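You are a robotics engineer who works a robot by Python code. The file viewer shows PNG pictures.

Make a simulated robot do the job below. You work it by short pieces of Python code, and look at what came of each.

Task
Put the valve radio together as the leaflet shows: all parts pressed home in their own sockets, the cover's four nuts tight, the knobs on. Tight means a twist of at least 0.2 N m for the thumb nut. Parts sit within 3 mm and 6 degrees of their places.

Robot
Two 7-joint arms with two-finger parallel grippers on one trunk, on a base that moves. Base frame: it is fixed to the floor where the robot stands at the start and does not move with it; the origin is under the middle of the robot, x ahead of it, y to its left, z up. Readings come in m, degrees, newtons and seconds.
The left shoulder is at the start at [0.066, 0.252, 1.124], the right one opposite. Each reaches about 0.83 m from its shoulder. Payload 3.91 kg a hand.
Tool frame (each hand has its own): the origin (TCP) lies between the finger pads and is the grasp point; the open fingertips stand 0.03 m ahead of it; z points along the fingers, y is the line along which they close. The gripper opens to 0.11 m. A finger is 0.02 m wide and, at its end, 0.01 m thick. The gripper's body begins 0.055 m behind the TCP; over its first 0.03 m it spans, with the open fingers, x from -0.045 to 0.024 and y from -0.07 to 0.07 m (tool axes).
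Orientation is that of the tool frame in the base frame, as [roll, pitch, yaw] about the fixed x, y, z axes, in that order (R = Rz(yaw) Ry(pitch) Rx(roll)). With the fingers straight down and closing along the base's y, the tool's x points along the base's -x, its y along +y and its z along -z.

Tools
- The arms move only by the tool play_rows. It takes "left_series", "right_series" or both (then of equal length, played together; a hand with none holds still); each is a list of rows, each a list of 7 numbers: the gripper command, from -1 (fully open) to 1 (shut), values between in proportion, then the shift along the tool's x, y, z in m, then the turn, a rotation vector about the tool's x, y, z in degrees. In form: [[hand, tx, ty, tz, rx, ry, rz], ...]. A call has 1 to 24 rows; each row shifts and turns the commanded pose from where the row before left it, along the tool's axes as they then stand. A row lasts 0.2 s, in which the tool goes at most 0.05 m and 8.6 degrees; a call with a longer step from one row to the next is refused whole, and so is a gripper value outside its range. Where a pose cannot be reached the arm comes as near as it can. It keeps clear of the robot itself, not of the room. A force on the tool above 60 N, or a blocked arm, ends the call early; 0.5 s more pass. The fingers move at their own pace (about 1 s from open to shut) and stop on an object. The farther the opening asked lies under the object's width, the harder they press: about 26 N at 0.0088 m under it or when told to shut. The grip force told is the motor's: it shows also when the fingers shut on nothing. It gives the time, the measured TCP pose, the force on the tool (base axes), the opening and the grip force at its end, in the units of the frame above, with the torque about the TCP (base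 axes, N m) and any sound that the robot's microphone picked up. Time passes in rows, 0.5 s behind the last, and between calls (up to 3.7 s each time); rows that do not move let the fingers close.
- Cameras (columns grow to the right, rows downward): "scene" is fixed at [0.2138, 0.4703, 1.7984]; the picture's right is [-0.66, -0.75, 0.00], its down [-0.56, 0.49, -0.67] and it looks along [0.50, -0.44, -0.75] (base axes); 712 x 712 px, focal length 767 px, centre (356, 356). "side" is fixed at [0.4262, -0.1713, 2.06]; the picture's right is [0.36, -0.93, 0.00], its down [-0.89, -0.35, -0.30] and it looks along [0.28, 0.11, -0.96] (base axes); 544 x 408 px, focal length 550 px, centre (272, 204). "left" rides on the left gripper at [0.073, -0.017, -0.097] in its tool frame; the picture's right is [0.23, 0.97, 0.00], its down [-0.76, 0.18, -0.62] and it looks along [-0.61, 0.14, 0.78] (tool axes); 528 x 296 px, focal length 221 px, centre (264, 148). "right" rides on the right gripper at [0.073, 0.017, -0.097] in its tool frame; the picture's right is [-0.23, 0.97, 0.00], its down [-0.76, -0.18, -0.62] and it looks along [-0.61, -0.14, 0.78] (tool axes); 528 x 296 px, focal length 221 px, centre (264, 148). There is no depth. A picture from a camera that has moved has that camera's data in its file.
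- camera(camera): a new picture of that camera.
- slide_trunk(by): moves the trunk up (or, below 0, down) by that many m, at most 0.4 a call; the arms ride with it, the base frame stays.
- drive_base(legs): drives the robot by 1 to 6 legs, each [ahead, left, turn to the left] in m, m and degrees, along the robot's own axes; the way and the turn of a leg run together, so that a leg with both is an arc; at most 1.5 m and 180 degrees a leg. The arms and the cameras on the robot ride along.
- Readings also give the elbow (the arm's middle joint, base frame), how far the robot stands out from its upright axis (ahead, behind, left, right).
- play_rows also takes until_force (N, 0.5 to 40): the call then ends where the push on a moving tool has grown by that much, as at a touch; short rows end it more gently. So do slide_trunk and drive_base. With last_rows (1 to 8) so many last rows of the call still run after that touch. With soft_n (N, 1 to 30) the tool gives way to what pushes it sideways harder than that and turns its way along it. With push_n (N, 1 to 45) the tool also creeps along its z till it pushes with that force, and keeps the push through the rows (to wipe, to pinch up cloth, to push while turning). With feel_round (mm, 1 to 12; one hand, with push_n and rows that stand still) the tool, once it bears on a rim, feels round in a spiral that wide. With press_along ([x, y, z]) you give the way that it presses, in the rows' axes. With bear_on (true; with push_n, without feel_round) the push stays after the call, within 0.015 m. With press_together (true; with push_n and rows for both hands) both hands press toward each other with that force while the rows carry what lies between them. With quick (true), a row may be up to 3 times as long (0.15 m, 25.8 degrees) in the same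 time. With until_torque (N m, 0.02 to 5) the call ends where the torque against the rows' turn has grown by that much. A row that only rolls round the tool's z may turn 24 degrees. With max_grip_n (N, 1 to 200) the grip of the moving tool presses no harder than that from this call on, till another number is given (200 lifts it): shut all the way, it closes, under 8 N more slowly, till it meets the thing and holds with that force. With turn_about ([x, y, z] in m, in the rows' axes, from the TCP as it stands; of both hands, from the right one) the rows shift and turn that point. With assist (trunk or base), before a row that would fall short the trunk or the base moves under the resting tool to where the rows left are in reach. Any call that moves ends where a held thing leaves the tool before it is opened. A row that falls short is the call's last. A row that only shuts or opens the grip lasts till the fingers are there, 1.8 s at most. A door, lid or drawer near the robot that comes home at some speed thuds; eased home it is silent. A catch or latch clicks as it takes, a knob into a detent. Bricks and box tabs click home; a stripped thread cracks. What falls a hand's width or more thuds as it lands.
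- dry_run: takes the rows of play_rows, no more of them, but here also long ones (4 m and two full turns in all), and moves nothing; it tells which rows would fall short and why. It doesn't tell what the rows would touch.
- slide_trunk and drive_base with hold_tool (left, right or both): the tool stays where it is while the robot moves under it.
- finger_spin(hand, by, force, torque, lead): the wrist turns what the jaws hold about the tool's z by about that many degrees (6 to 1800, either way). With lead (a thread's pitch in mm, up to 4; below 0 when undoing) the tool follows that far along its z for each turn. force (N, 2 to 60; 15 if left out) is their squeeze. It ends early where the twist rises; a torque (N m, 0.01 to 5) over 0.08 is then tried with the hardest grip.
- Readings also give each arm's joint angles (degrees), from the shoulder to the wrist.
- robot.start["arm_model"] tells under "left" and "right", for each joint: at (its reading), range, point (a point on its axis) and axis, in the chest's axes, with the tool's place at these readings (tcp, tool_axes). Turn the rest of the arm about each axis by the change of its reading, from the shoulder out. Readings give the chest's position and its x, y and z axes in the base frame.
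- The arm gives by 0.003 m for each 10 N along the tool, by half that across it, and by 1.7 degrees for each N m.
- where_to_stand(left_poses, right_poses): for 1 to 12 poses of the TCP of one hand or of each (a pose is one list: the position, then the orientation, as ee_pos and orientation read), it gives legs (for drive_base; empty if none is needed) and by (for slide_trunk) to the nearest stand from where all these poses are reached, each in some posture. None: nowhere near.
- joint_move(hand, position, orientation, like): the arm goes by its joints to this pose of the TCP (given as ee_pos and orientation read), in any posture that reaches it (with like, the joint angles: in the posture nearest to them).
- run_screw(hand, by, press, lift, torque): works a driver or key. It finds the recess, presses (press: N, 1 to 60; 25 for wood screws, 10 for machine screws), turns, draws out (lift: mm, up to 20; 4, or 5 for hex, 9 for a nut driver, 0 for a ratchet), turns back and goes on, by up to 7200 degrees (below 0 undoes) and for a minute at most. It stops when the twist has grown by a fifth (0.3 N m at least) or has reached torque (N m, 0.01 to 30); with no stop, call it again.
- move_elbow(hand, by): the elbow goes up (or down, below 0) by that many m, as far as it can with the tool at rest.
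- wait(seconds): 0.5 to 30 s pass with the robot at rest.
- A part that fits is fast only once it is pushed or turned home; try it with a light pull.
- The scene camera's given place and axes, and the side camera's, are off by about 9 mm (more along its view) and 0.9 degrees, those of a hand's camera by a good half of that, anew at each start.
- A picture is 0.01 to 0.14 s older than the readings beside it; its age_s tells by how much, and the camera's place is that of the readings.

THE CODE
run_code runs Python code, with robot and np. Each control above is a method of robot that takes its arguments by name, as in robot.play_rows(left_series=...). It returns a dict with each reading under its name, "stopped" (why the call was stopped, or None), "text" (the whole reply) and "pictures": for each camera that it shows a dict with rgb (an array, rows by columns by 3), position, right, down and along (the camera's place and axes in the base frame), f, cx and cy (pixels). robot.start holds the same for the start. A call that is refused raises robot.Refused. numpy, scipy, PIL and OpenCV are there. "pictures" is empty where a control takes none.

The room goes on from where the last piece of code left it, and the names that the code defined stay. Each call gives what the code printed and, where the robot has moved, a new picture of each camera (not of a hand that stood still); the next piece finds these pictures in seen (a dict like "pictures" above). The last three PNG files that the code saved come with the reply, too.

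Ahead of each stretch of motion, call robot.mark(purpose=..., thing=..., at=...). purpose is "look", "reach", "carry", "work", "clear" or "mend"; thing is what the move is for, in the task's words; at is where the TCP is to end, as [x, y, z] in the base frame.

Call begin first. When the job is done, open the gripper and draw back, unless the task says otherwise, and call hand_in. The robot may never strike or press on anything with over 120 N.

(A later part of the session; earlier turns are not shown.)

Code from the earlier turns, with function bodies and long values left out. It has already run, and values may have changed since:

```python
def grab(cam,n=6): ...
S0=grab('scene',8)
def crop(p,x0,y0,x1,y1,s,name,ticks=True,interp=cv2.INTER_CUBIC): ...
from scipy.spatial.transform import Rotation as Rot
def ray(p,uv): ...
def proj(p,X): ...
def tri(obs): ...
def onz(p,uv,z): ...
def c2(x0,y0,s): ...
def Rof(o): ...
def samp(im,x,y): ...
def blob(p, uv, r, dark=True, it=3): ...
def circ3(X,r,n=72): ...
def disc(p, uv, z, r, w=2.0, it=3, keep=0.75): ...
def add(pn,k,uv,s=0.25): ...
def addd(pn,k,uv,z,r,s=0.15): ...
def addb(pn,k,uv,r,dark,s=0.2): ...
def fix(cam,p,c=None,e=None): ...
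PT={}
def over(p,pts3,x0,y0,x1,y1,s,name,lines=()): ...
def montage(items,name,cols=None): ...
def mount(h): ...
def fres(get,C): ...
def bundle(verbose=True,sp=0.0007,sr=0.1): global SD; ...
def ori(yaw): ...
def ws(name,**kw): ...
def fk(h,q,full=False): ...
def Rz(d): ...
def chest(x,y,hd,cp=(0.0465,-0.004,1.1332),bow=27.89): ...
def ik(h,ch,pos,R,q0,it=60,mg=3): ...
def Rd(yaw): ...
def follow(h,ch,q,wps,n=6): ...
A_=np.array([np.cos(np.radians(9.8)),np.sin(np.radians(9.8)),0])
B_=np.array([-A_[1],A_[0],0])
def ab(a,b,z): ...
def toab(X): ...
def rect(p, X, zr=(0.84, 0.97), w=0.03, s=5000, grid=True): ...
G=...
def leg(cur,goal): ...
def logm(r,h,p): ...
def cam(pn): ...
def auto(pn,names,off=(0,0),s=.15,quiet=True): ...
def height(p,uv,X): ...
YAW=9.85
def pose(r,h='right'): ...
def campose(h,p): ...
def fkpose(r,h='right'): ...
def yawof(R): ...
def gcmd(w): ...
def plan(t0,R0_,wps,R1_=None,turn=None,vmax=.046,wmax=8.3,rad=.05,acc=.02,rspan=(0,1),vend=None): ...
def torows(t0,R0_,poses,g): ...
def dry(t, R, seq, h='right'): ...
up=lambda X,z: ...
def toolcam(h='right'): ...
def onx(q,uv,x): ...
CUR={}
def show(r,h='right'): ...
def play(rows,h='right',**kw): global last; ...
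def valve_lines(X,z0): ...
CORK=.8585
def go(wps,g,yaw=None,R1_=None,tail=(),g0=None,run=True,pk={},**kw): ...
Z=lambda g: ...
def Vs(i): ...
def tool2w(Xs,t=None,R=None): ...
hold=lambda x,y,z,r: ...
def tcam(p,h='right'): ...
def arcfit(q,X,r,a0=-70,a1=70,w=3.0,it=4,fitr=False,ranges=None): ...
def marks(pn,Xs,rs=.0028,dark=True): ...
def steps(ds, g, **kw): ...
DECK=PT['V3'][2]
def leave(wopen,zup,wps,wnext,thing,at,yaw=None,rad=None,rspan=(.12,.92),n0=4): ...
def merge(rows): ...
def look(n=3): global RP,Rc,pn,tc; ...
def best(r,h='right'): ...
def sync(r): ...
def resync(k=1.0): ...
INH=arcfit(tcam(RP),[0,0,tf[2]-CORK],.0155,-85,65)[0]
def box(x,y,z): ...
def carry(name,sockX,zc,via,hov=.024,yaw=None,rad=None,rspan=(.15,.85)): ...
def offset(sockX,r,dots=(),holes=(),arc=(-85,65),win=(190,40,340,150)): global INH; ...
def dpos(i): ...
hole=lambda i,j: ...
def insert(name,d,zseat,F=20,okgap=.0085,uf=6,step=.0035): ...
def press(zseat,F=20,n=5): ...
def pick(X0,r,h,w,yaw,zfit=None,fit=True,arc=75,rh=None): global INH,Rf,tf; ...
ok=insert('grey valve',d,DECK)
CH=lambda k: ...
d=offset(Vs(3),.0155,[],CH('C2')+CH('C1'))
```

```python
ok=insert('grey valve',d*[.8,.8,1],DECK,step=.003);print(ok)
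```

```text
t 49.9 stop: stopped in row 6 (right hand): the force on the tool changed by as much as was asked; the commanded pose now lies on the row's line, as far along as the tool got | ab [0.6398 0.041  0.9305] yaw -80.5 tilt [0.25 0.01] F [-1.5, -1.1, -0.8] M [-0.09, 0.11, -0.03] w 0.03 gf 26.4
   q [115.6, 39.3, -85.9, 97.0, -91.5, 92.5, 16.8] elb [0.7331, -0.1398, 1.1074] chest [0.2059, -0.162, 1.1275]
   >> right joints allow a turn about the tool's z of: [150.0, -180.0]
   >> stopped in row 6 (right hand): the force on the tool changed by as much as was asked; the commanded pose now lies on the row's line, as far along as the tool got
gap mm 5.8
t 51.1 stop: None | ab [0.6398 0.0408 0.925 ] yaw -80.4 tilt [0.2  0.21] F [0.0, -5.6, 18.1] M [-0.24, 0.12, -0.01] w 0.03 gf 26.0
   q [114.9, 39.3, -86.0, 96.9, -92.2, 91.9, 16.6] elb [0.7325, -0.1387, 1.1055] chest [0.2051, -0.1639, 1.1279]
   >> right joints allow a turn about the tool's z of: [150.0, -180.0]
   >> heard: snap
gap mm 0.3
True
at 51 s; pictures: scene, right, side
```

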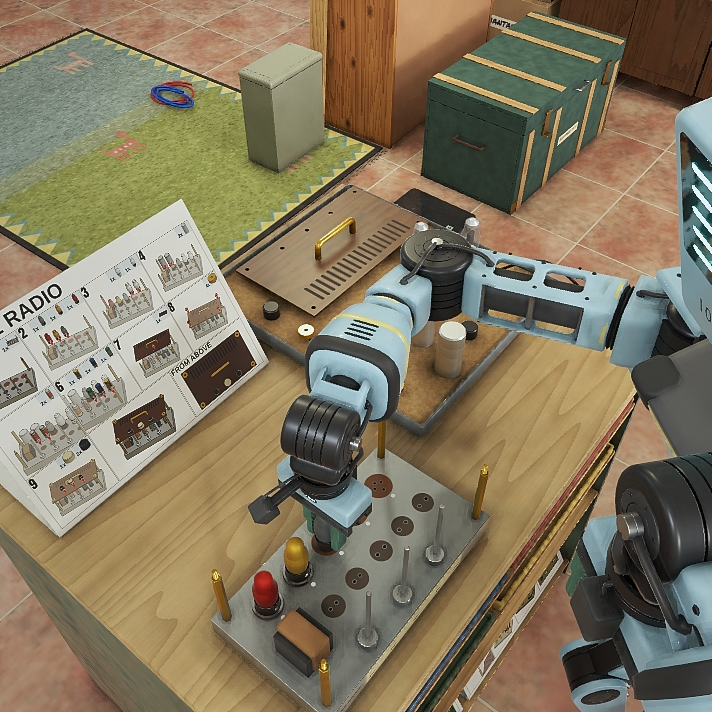

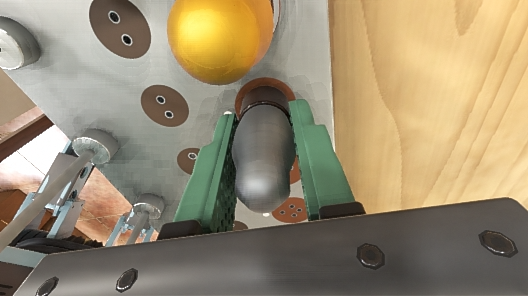

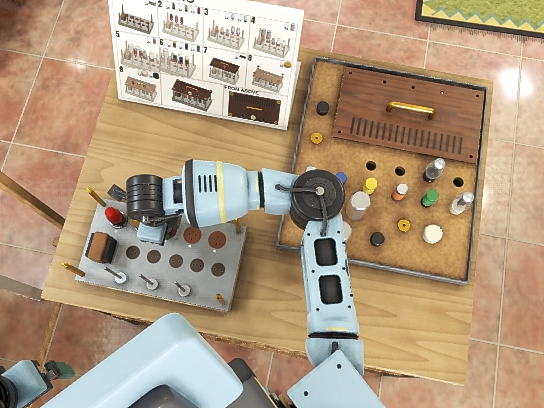

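```python
tf,Rf=look();CUR['t']=tf-[0,0,.009]
G['clr']=ab(.8886,-.5155,CORK)
leave(.041,1.045,[up(G['clr']+.04*B_-.015*A_,1.04),up(G['clr'],.995)],.058,('grey valve','clear valve with the black base'),up(G['clr'],CORK+.052),yaw=YAW-90)
pick(G['clr'],.0155,.052,.058,YAW-90)
montage([(S0,110,265,160,320,12),(S0,170,240,215,290,12),(S0,45,400,95,450,12)],'a.png')
```

```text
t 52.8 stop: None | ab [0.6398 0.0415 0.9256] yaw -80.4 tilt [0.42 0.02] F [-0.2, -0.1, 0.3] M [-0.01, -0.02, 0.0] w 0.0407 gf 0.0
   q [115.0, 39.4, -85.9, 97.0, -91.9, 92.1, 16.7] elb [0.7354, -0.1377, 1.1033] chest [0.2049, -0.1614, 1.1285]
   >> right joints allow a turn about the tool's z of: [150.0, -180.0]
t 56.7 stop: None | ab [ 0.8869 -0.5168  0.9937] yaw -80.2 tilt [0.06 0.11] F [-0.4, 0.0, 0.2] M [-0.03, -0.02, -0.01] w 0.0579 gf 0.0
   q [119.5, 103.0, -78.2, 75.7, -93.2, 102.3, -68.6] elb [0.6895, -0.4896, 1.1207] chest [0.2058, -0.1615, 1.1237]
   >> right joints allow a turn about the tool's z of: [240.0, -100.0]
   rows 18 err mm [-1.7 -1.3 -1.3]
part at [ 0.8893 -0.5156  0.8585] dev [1.0881 0.3405 0.    ] 0.13
t 58.7 stop: None | ab [ 0.8888 -0.5161  0.91  ] yaw -80.3 tilt [0.05 0.02] F [0.3, 0.1, 0.7] M [0.02, -0.02, 0.01] w 0.0346 gf 25.2
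   q [113.3, 103.5, -91.1, 76.2, -87.5, 84.9, -68.3] elb [0.6894, -0.4913, 1.1274] chest [0.2042, -0.1621, 1.1315]
   >> right joints allow a turn about the tool's z of: [240.0, -100.0]
   rows 6 err mm [-0.5 -0.5 -0.5]
in hand [-0.0714 -0.392  51.4014] 0.11
at 59 s; pictures: scene, right, side, b.png, a.png
```

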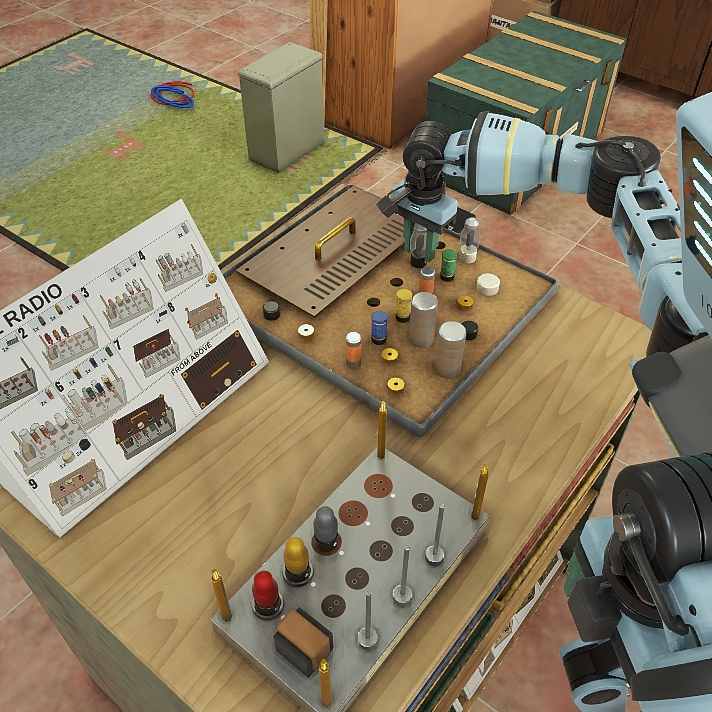

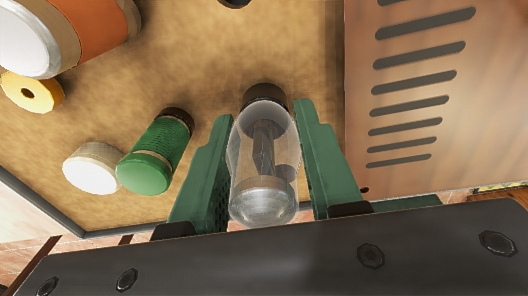

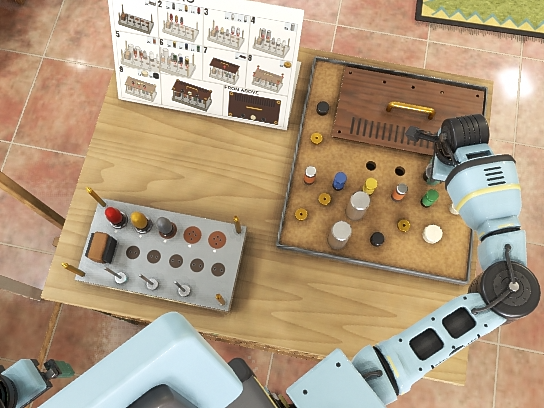

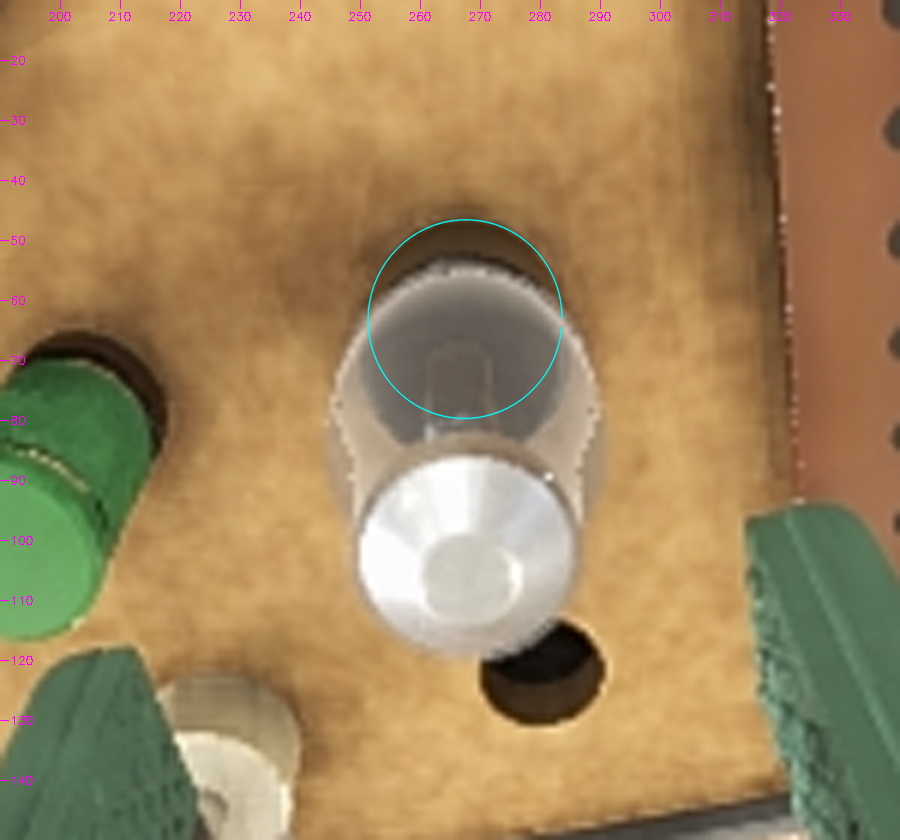

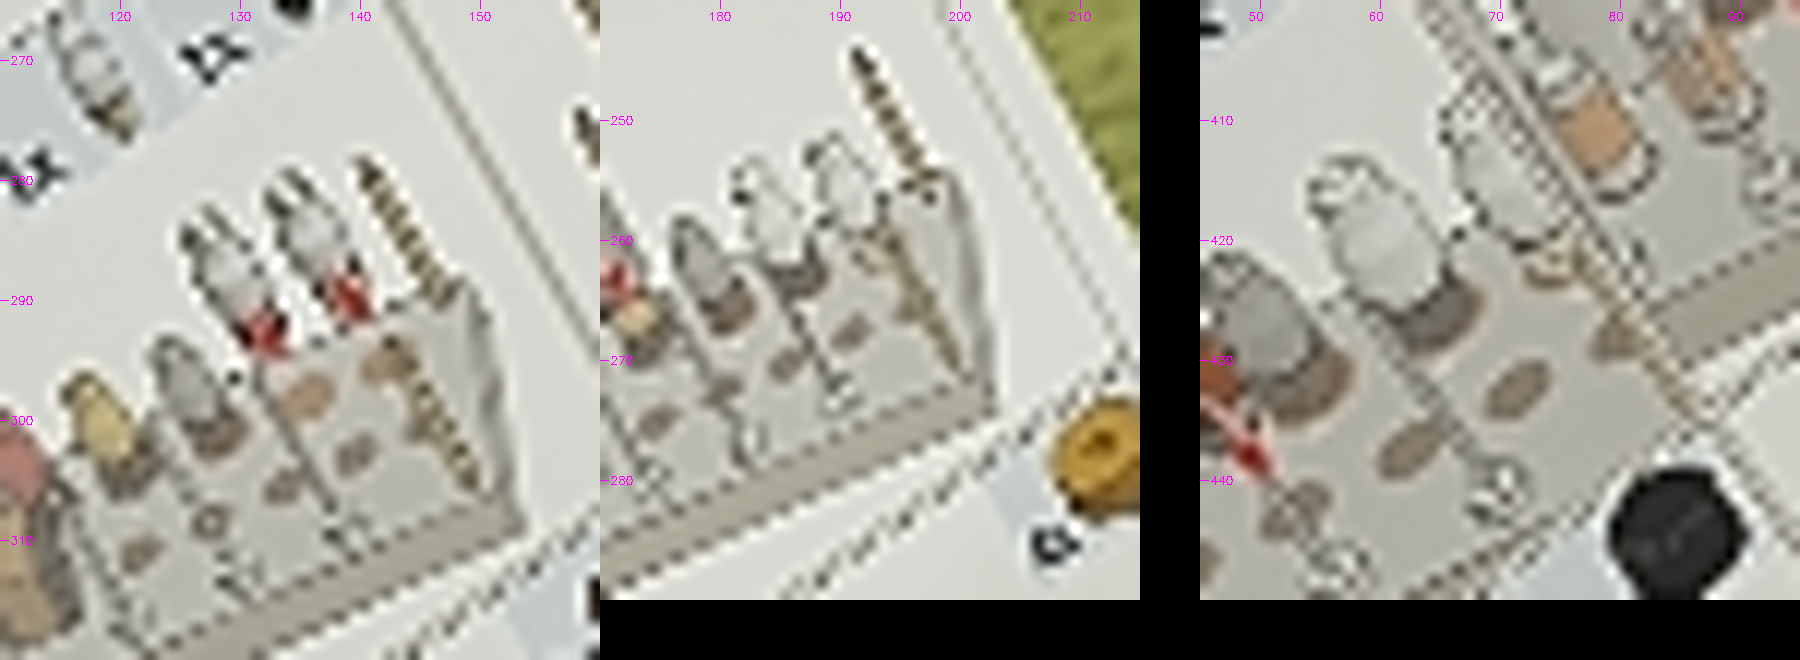

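```python
def carry(name,sockX,zc,via,hov=.021,yaw=None,rad=None,rspan=(.15,.85),slow=(.011,.007,.004,.002)):
    t=CUR['t'].copy();Rg=CUR['R'] if yaw is None else Rd(yaw)
    goal=sockX-Rg@INH
    robot.mark(purpose='carry',thing=name,at=[float(x) for x in goal])
    wps=[up(t,zc)]+[up(v,zc) for v in via]+[up(goal,zc),goal+[0,0,hov+sum(slow)]]
    pk=dict(rad=rad or [.04]+[.08]*len(via)+[.04],acc=.016,rspan=rspan)
    tail=[[1,0,0,s,0,0,0] for s in slow]
    rows=go(wps,1,yaw=yaw,run=False,pk=pk,tail=tail);d=robot.dry_run(right_series=merge(rows))['text']
    if not d.startswith('every'): print(d);return None
    r=go(wps,1,yaw=yaw,pk=pk,tail=tail)
    if not r['stopped']: CUR['t']=CUR['t']+CUR['R'][:,2]*sum(slow);print('   err mm',np.round(toab(best(r)[0]-CUR['t'])*1e3,1))
    return r
carry('clear valve with the black base',Vs(4),1.05,[ab(.745,-.09,0)])
d=offset(Vs(4),.0155,[dpos(4)],CH('C3'))
```

```text
t 63.6 stop: None | ab [ 0.6406 -0.0126  0.9509] yaw -80.2 tilt [0.02 0.02] F [-0.1, 0.6, -0.2] M [-0.04, 0.0, 0.02] w 0.0346 gf 25.8
   q [115.8, 48.1, -83.9, 107.4, -90.1, 94.6, 18.2] elb [0.7537, -0.1886, 1.1154] chest [0.2045, -0.1631, 1.1318]
   >> right joints allow a turn about the tool's z of: [150.0, -190.0]
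   rows 23 err mm [  0.2   1.5 -23.6]
   err mm [0.2 1.5 0.4]
in hand [-0.1388 -0.7243 51.4014] 0.19
marks [array([-0.8,  0.5]), array([-0.8,  0.3]), array([-0.8,  0.3])]
offset mm [ -0.9426  -2.3452 -20.5847] fused-cam [-0.199  -0.7431  0.5161]
at 64 s; pictures: scene, right, side, a.png
```

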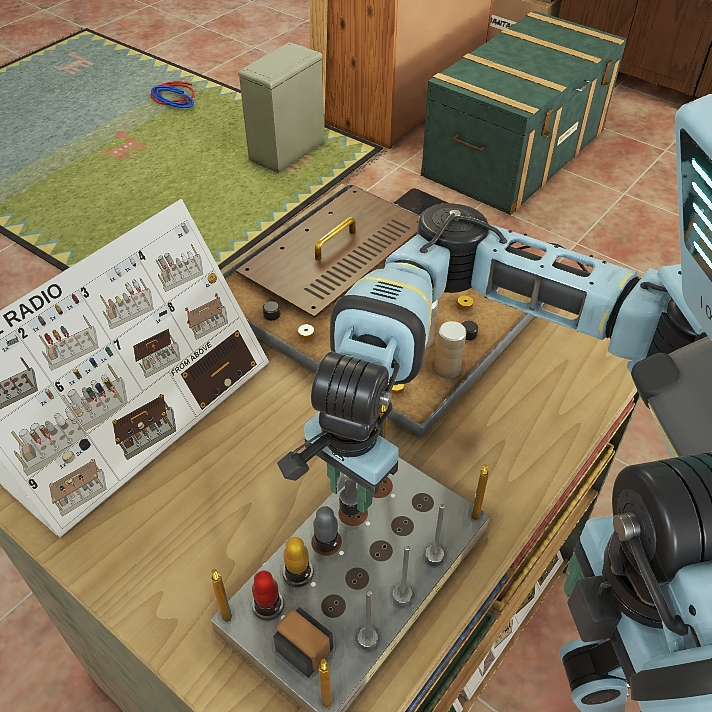

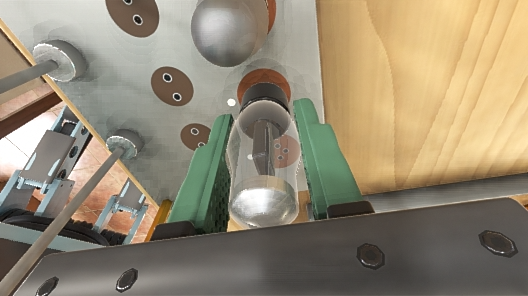

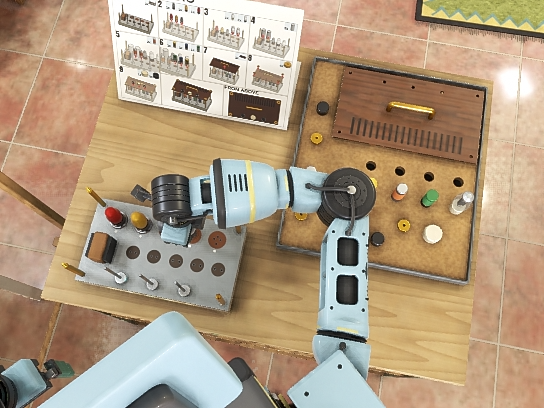

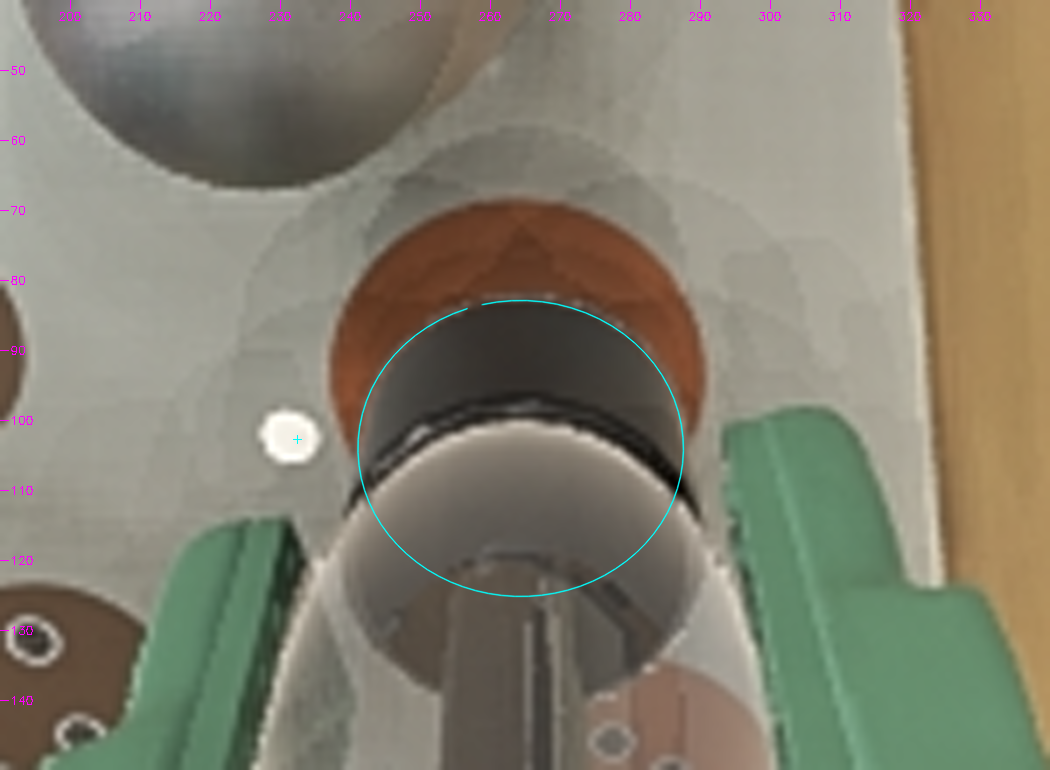

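```python
def seat(name,d,meas,zseat,pin=.0145,tol=.0011,**kw):
    if np.linalg.norm(d[:2])>tol:
        dz=min(0,d[2]+pin+.0025)
        steps([[d[0]*.55,d[1]*.55,dz*.55],[d[0]*.4,d[1]*.4,dz*.45]],1);d=meas()
    if np.linalg.norm(d[:2])>.002: print('still off');return False
    return insert(name,d*[.85,.85,1],zseat,**kw)
ok=seat('clear valve with the black base',d,lambda:offset(Vs(4),.0155,[dpos(4)],CH('C3')),DECK);print(ok)
```

```text
t 64.3 stop: None | ab [ 0.6407 -0.0151  0.948 ] yaw -80.2 tilt [ 0.03 -0.01] F [-0.2, 0.0, 0.1] M [0.01, 0.01, 0.04] w 0.0346 gf 26.0
   q [115.5, 48.6, -84.0, 107.9, -90.3, 94.4, 18.3] elb [0.7527, -0.1903, 1.1144] chest [0.2046, -0.1631, 1.1318]
   >> right joints allow a turn about the tool's z of: [150.0, -190.0]
in hand [-0.0613 -0.7382 51.4014] 0.23
marks [array([ 0.3, -1.4]), array([ 0.5, -1.6]), array([ 0.5, -1.4])]
offset mm [ -0.5284   0.5445 -16.8689] fused-cam [-0.6958  0.5893  1.0409]
t 66.0 stop: stopped in row 6 (right hand): the force on the tool changed by as much as was asked; the commanded pose now lies on the row's line, as far along as the tool got | ab [ 0.6398 -0.015   0.936 ] yaw -80.3 tilt [ 0.23 -0.12] F [-0.1, -0.1, -0.7] M [0.03, 0.01, 0.0] w 0.0346 gf 25.6
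   q [114.2, 48.5, -84.4, 107.9, -91.3, 93.4, 18.3] elb [0.7534, -0.1893, 1.1078] chest [0.2045, -0.1631, 1.1318]
   >> right joints allow a turn about the tool's z of: [150.0, -190.0]
   >> stopped in row 6 (right hand): the force on the tool changed by as much as was asked; the commanded pose now lies on the row's line, as far along as the tool got
gap mm 6.6
t 67.3 stop: None | ab [ 0.64   -0.0147  0.9306] yaw -80.3 tilt [-0.03  0.31] F [-0.4, -4.1, 17.0] M [-0.09, 0.11, 0.03] w 0.0346 gf 26.6
   q [113.4, 48.5, -84.5, 108.0, -92.4, 92.6, 18.3] elb [0.7522, -0.1898, 1.1055] chest [0.2036, -0.1648, 1.1321]
   >> right joints allow a turn about the tool's z of: [150.0, -190.0]
   >> heard: snap
gap mm 1.2
True
at 67 s; pictures: scene, right, side, a.png
```

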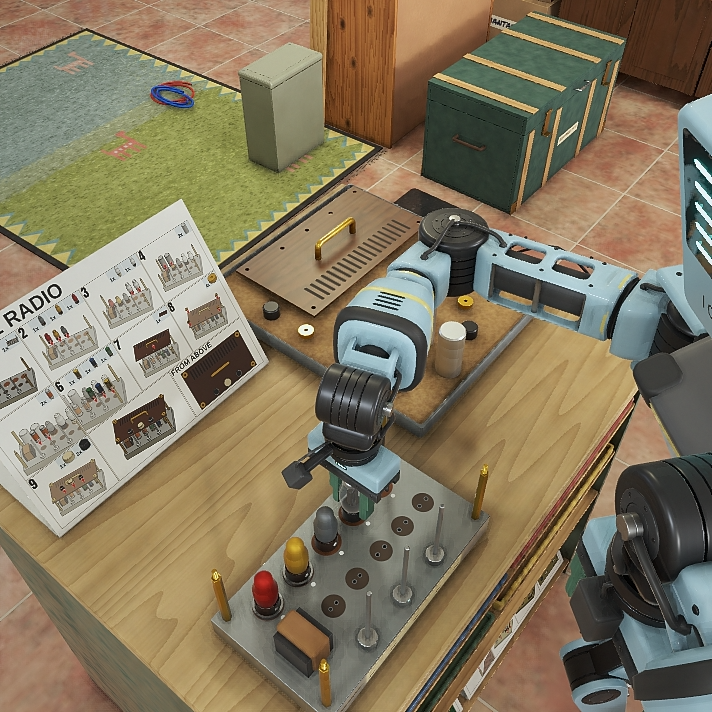

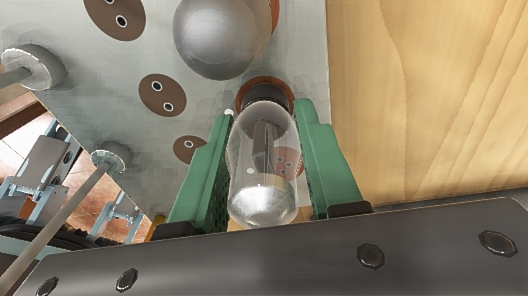

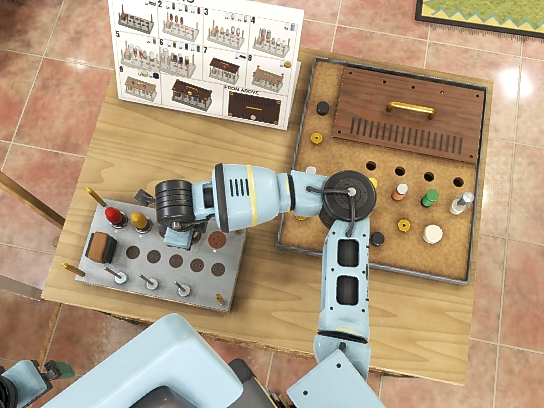

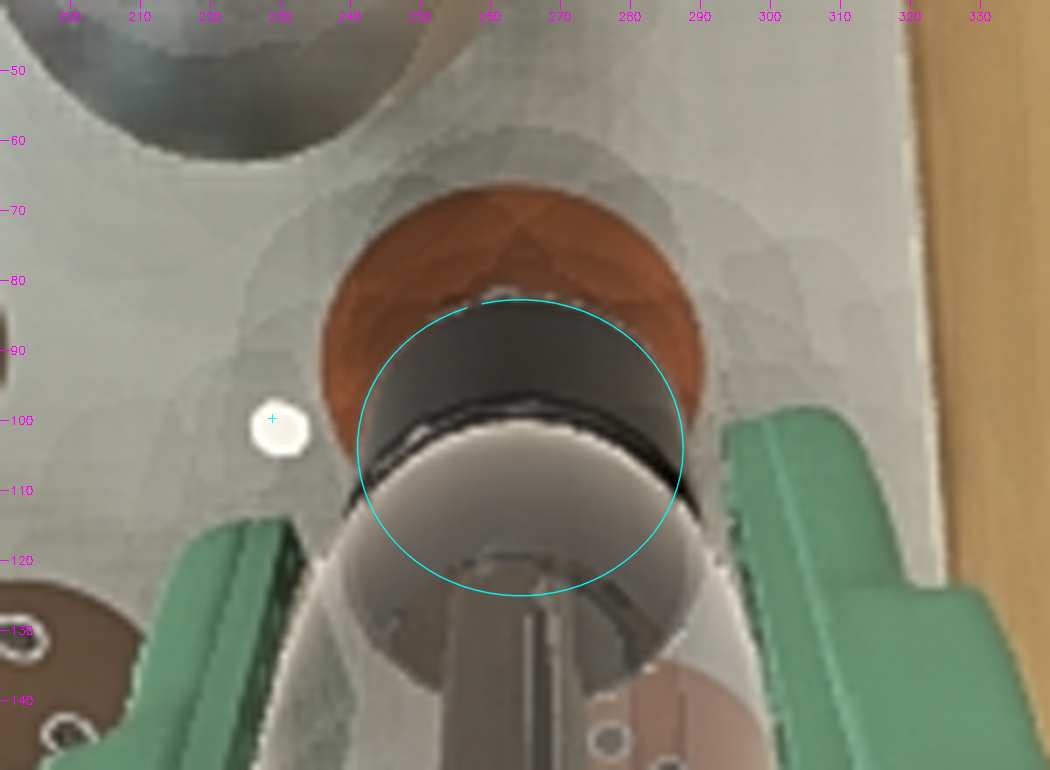

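```python
def obstacles():
    O={k:(PT[k],.006,PT[k][2]) for k in('postFL','postFR','postNL','postNR')}
    O.update({k:(PT[k],.003,PT[k][2]) for k in('sh1','sh2','sh3')})
    for k in TRAY: O[k]=(PT[k] if k in PT else G[k],)+TRAY[k]
    O.update(PLACED)
    for i,(a,b) in enumerate(((.552,.152),(.585,.152),(.552,.177),(.585,.177))): O['trafo%d'%i]=(ab(a,b,0),.015,.929)
    return O
TRAY=dict(wht=(.018,.95),can1=(.0215,.945),can2=(.0215,.945),capA=(.013,.918),capB=(.013,.918),blue=(.0135,.914),yellow=(.0135,.914),green=(.0135,.914),cream=(.021,.877),blackA=(.0145,.879),blackB=(.0145,.879),nutA=(.0135,.872),nutB=(.0135,.872),nutC=(.0135,.872),nutD=(.0135,.872))
PLACED={'red':(Vs(1),.0155,DECK+.078),'amb':(Vs(2),.0155,DECK+.078),'grey':(Vs(3),.0155,DECK+.078),'clr':(Vs(4),.018,DECK+.092)}
def clear(rows,held=None,skip=(),w0=None):
    """least gaps between hand (boxes), held part (r, depth) and the upright things along the rows"""
    t,R=CUR['t'].copy(),CUR['R'].copy();O=obstacles();res={}
    for r in rows:
        w=(1-r[0])/2*.11 if held is None else 2*held[0]
        for s in (.25,.5,.75,1):
            tt=t+R@np.array(r[1:4])*s;RR=R@Rot.from_rotvec(np.radians(r[4:])*s).as_matrix()
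            B={'body':((-.045,.024),(-.07,.07),-.055),'cam':((.02,.10),(0,.036),-.088)}
            for sg in(1,-1):
                B['f%d'%sg]=((-.01,.01),tuple(sorted((sg*w/2,sg*(w/2+.0095)))),.03);B['F%d'%sg]=((-.01,.01),tuple(sorted((sg*w/2,sg*(w/2+.014)))),.004)
            for k,(X,rad,top) in O.items():
                if k in skip: continue
                p=RR.T@(up(X,top)-tt)
                for n,(bx,by,bz) in B.items():
                    dh=np.hypot(max(bx[0]-p[0],0,p[0]-bx[1]),max(by[0]-p[1],0,p[1]-by[1]))-rad;dv=p[2]-bz
                    g=np.hypot(dh,dv) if dh>0 and dv>0 else max(dh,dv);res[(k,n)]=min(res.get((k,n),9),g)
                if held:
                    dh=np.hypot(p[0],p[1])-rad-held[0];dv=p[2]-held[1];g=np.hypot(dh,dv) if dh>0 and dv>0 else max(dh,dv);res[(k,'part')]=min(res.get((k,'part'),9),g)
        t=t+R@np.array(r[1:4]);R=R@Rot.from_rotvec(np.radians(r[4:])).as_matrix()
    top=sorted(res.items(),key=lambda x:x[1])[:4];print('   gaps mm',[(k,round(v*1e3)) for k,v in top]);return top[0][1]
def leave(wopen,zup,wps,wnext,thing,at,yaw=None,rad=None,rspan=(.15,.92),n0=4,ming=.002):
    t=CUR['t'].copy()
    pk=dict(rad=rad or [.035]+[.06]*(len(wps)-1),acc=.018,rspan=rspan)
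    gf=lambda n:np.r_[[gcmd(wopen)]*n0,np.linspace(gcmd(wopen),gcmd(wnext),5),[gcmd(wnext)]*n][:n]
    rows=go([up(t,zup)]+wps,gf,yaw=yaw,run=False,pk=pk)
    d=robot.dry_run(right_series=merge(rows))['text']
    if not d.startswith('every'): print(d);return None
    if clear(rows)<ming: print('too near');return None
    robot.mark(purpose='clear',thing=thing[0],at=[float(x) for x in up(t,zup)])
    play([Z(gcmd(wopen))])
    robot.mark(purpose='reach',thing=thing[1],at=[float(x) for x in at])
    return go([up(t,zup)]+wps,gf,yaw=yaw,pk=pk)
def carry(name,sockX,zc,via,held,hov=.021,yaw=None,rad=None,rspan=(.15,.85),slow=(.011,.007,.004,.002),skip=(),ming=.004):
    t=CUR['t'].copy();Rg=CUR['R'] if yaw is None else Rd(yaw)
    goal=sockX-Rg@INH
    wps=[up(t,zc)]+[up(v,zc) for v in via]+[up(goal,zc),goal+[0,0,hov+sum(slow)]]
    pk=dict(rad=rad or [.04]+[.08]*len(via)+[.04],acc=.016,rspan=rspan)
    tail=[[1,0,0,s,0,0,0] for s in slow]
    rows=go(wps,1,yaw=yaw,run=False,pk=pk,tail=tail);fin=[[1,0,0,hov,0,0,0]];d=robot.dry_run(right_series=merge(rows+fin))['text']
    if not d.startswith('every'): print(d);return None
    if clear(rows+fin,held,skip)<ming: print('too near');return None
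    robot.mark(purpose='carry',thing=name,at=[float(x) for x in goal])
    r=go(wps,1,yaw=yaw,pk=pk,tail=tail)
    if not r['stopped']: CUR['t']=CUR['t']+CUR['R'][:,2]*sum(slow);print('   err mm',np.round(toab(best(r)[0]-CUR['t'])*1e3,1))
    return r
tf,Rf=look();CUR['t']=tf-[0,0,.009]
G['wht']=ab(.8252,-.5835,CORK)
if leave(.046,1.05,[up(G['wht']+.04*B_-.015*A_,1.04),up(G['wht'],1.0)],.058,('clear valve with the black base','clear valve with the white base'),up(G['wht'],CORK+.073),yaw=YAW-90):
    pick(G['wht'],.0155,.073,.058,YAW-90)
```

```text
gaps mm [(('clr', 'f1'), 5), (('clr', 'F1'), 5), (('clr', 'f-1'), 5), (('clr', 'F-1'), 5)]
t 68.7 stop: None | ab [ 0.6406 -0.0143  0.9308] yaw -80.3 tilt [0.12 0.22] F [-0.7, 0.3, 0.4] M [0.02, -0.01, 0.01] w 0.0455 gf 0.1
   q [113.5, 48.6, -84.3, 108.1, -92.1, 92.8, 18.3] elb [0.7522, -0.1898, 1.1055] chest [0.2049, -0.163, 1.1313]
   >> right joints allow a turn about the tool's z of: [150.0, -190.0]
t 72.8 stop: None | ab [ 0.8251 -0.5837  0.9983] yaw -80.2 tilt [-0.03  0.4 ] F [-0.1, -0.7, -0.3] M [0.0, -0.02, -0.03] w 0.0576 gf 0.1
   q [102.6, 118.9, -73.7, 85.4, -82.5, 93.1, -73.2] elb [0.6234, -0.546, 1.1696] chest [0.2061, -0.1632, 1.1322]
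   >> right joints allow a turn about the tool's z of: [250.0, -100.0]
   rows 18 err mm [-0.1 -0.2 -1.7]
part at [ 0.8252 -0.5843  0.8585] dev [-0.6294 -0.8232  0.    ] 0.13
t 74.6 stop: None | ab [ 0.8254 -0.5845  0.932 ] yaw -80.2 tilt [ 0.18 -0.13] F [1.1, 0.2, 0.6] M [0.01, 0.01, 0.02] w 0.034 gf 26.2
   q [105.6, 118.1, -86.1, 86.5, -83.9, 83.6, -72.8] elb [0.6287, -0.5473, 1.1538] chest [0.2049, -0.1635, 1.1341]
   >> right joints allow a turn about the tool's z of: [240.0, -100.0]
   rows 5 err mm [ 0.2 -0.2  0.5]
in hand [-0.0462 -0.504  72.9545] 0.11
at 75 s; pictures: scene, right, side, b.png
```

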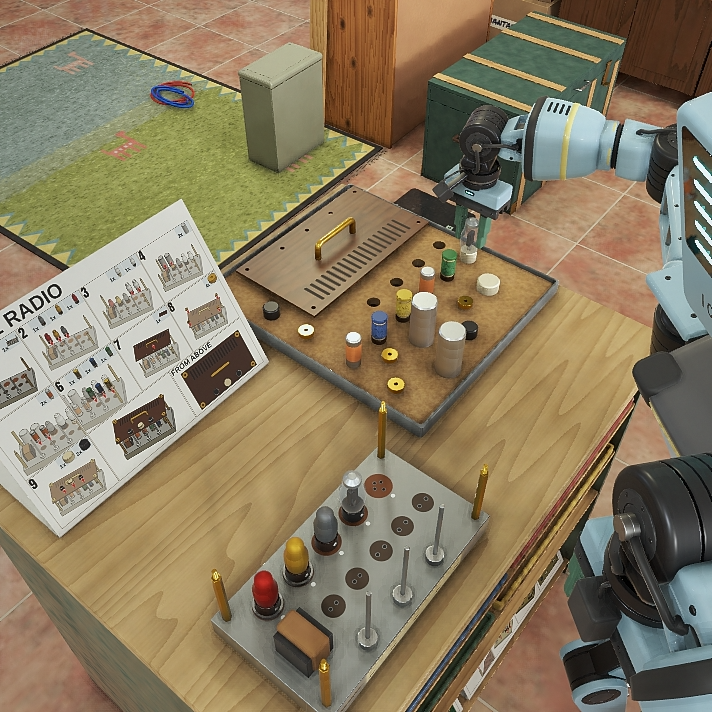

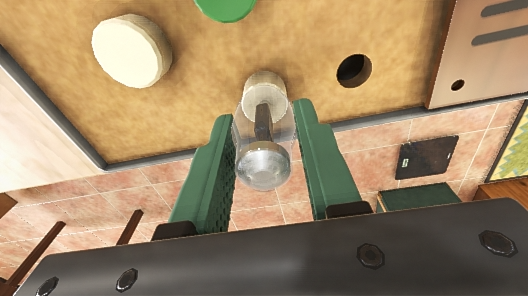

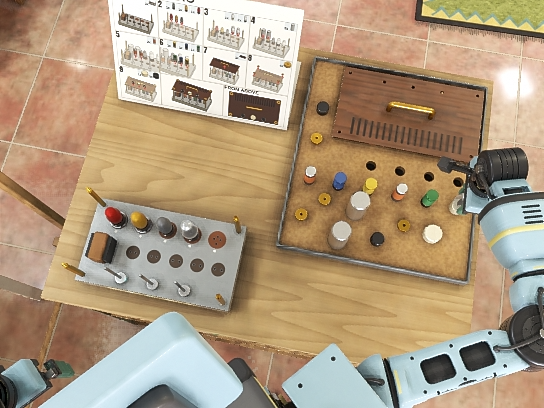

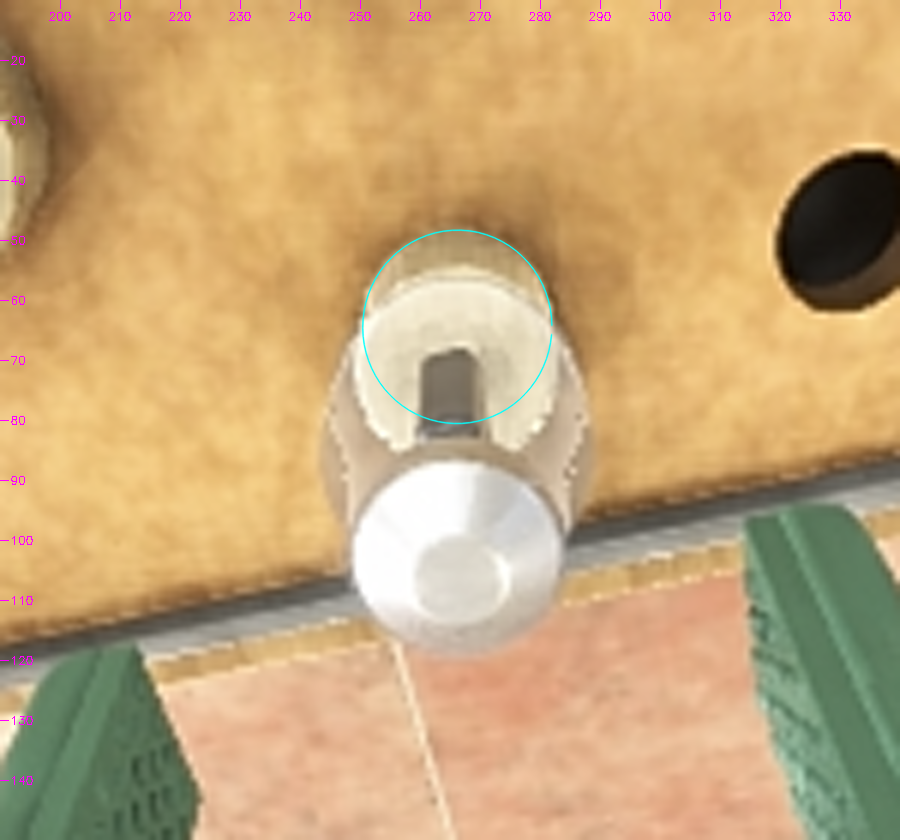

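```python
del TRAY['wht']
if carry('clear valve with the white base',Vs(5),1.062,[ab(.603,-.135,0)],(.018,.087),rad=[.04,.05,.035]):
    m=lambda:offset(Vs(5),.0155,[dpos(5)],CH('C4'));d=m()
```

```text
gaps mm [(('postFR', 'body'), 8), (('clr', 'part'), 20), (('postFR', 'part'), 22), (('postFR', 'f1'), 26)]
t 79.4 stop: None | ab [ 0.6423 -0.069   0.9718] yaw -80.3 tilt [ 0.23 -0.19] F [-0.4, 0.5, -0.2] M [-0.03, 0.01, -0.01] w 0.034 gf 25.9
   q [115.0, 57.3, -79.2, 116.7, -87.6, 98.2, 18.4] elb [0.761, -0.2435, 1.1179] chest [0.2058, -0.163, 1.1317]
   >> right joints allow a turn about the tool's z of: [150.0, -190.0]
   rows 22 err mm [  1.7   1.  -24.2]
   err mm [ 1.7  1.  -0.2]
in hand [ 0.1313 -0.4838 72.9545] 0.12
marks [array([-0.9, -1. ]), array([-1. , -0.9]), array([-0.9, -1. ])]
offset mm [ -1.4549  -1.4165 -19.8602] fused-cam [0.5463 0.3034 0.5607]
at 79 s; pictures: scene, right, side, a.png
```

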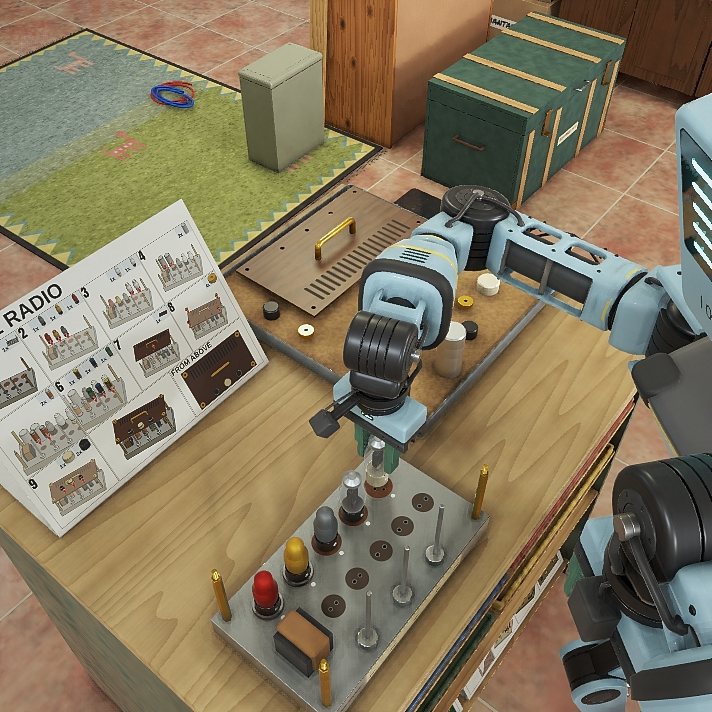

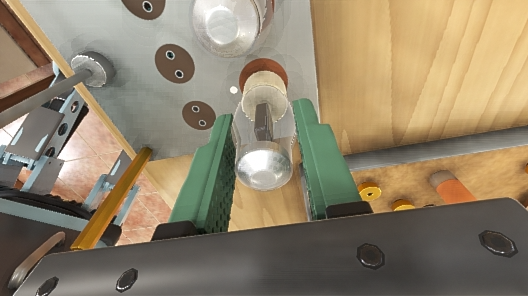

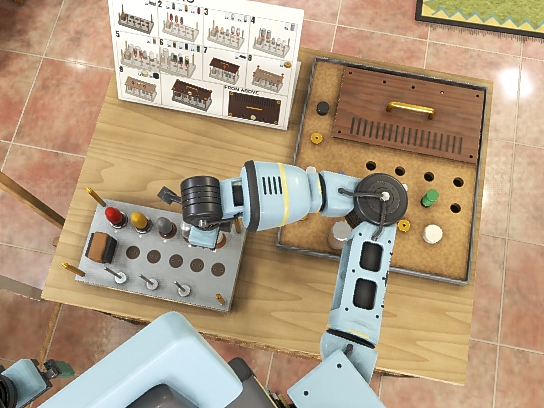

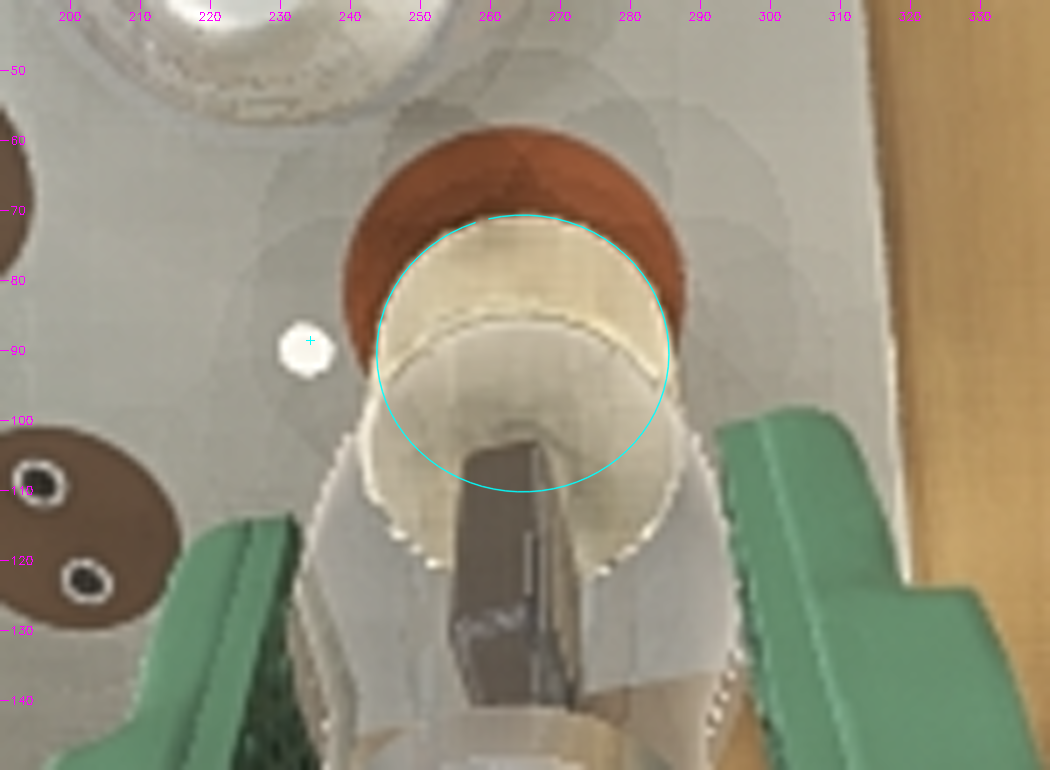

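```python
ok=seat('clear valve with the white base',d,m,DECK);print(ok)
Sx=fix('scene',grab('scene',4))
tf,Rf=look();montage([(RP,200,30,330,200,5),(Sx,230,420,400,630,4)],'b.png')
```

```text
t 80.0 stop: None | ab [ 0.6411 -0.0713  0.9688] yaw -80.3 tilt [ 0.17 -0.22] F [-0.1, 0.0, -1.0] M [-0.05, 0.03, 0.0] w 0.034 gf 26.2
   q [114.7, 57.6, -79.3, 117.2, -87.8, 98.0, 18.6] elb [0.7611, -0.2427, 1.1159] chest [0.2058, -0.163, 1.1317]
   >> right joints allow a turn about the tool's z of: [150.0, -190.0]
in hand [ 0.1185 -0.4651 72.9545] 0.12
marks [array([-0.8, -0.1]), array([-1.,  0.]), array([-0.8, -0.1])]
offset mm [ -0.1658  -0.0857 -17.4028] fused-cam [ 0.552  -0.7259  0.2304]
t 81.7 stop: stopped in row 6 (right hand): the force on the tool changed by as much as was asked; the commanded pose now lies on the row's line, as far along as the tool got | ab [ 0.6402 -0.0721  0.9572] yaw -80.0 tilt [-0.19  0.03] F [-0.7, 0.4, -2.6] M [-0.02, -0.02, 0.02] w 0.034 gf 25.9
   q [113.3, 57.9, -79.7, 117.9, -89.5, 96.7, 18.7] elb [0.7635, -0.2439, 1.1109] chest [0.2059, -0.163, 1.1317]
   >> right joints allow a turn about the tool's z of: [150.0, -190.0]
   >> stopped in row 6 (right hand): the force on the tool changed by as much as was asked; the commanded pose now lies on the row's line, as far along as the tool got
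gap mm 6.2
t 83.1 stop: None | ab [ 0.6402 -0.0703  0.9517] yaw -80.2 tilt [-0.01  0.02] F [1.0, -1.4, 19.6] M [-0.16, 0.07, 0.01] w 0.0336 gf 25.6
   q [112.4, 57.8, -79.8, 117.4, -90.1, 96.3, 18.4] elb [0.7594, -0.2404, 1.1054] chest [0.2028, -0.1635, 1.1316]
   >> right joints allow a turn about the tool's z of: [150.0, -190.0]
   >> heard: snap
gap mm 0.7
True
at 83 s; pictures: scene, right, side, a.png, b.png
```

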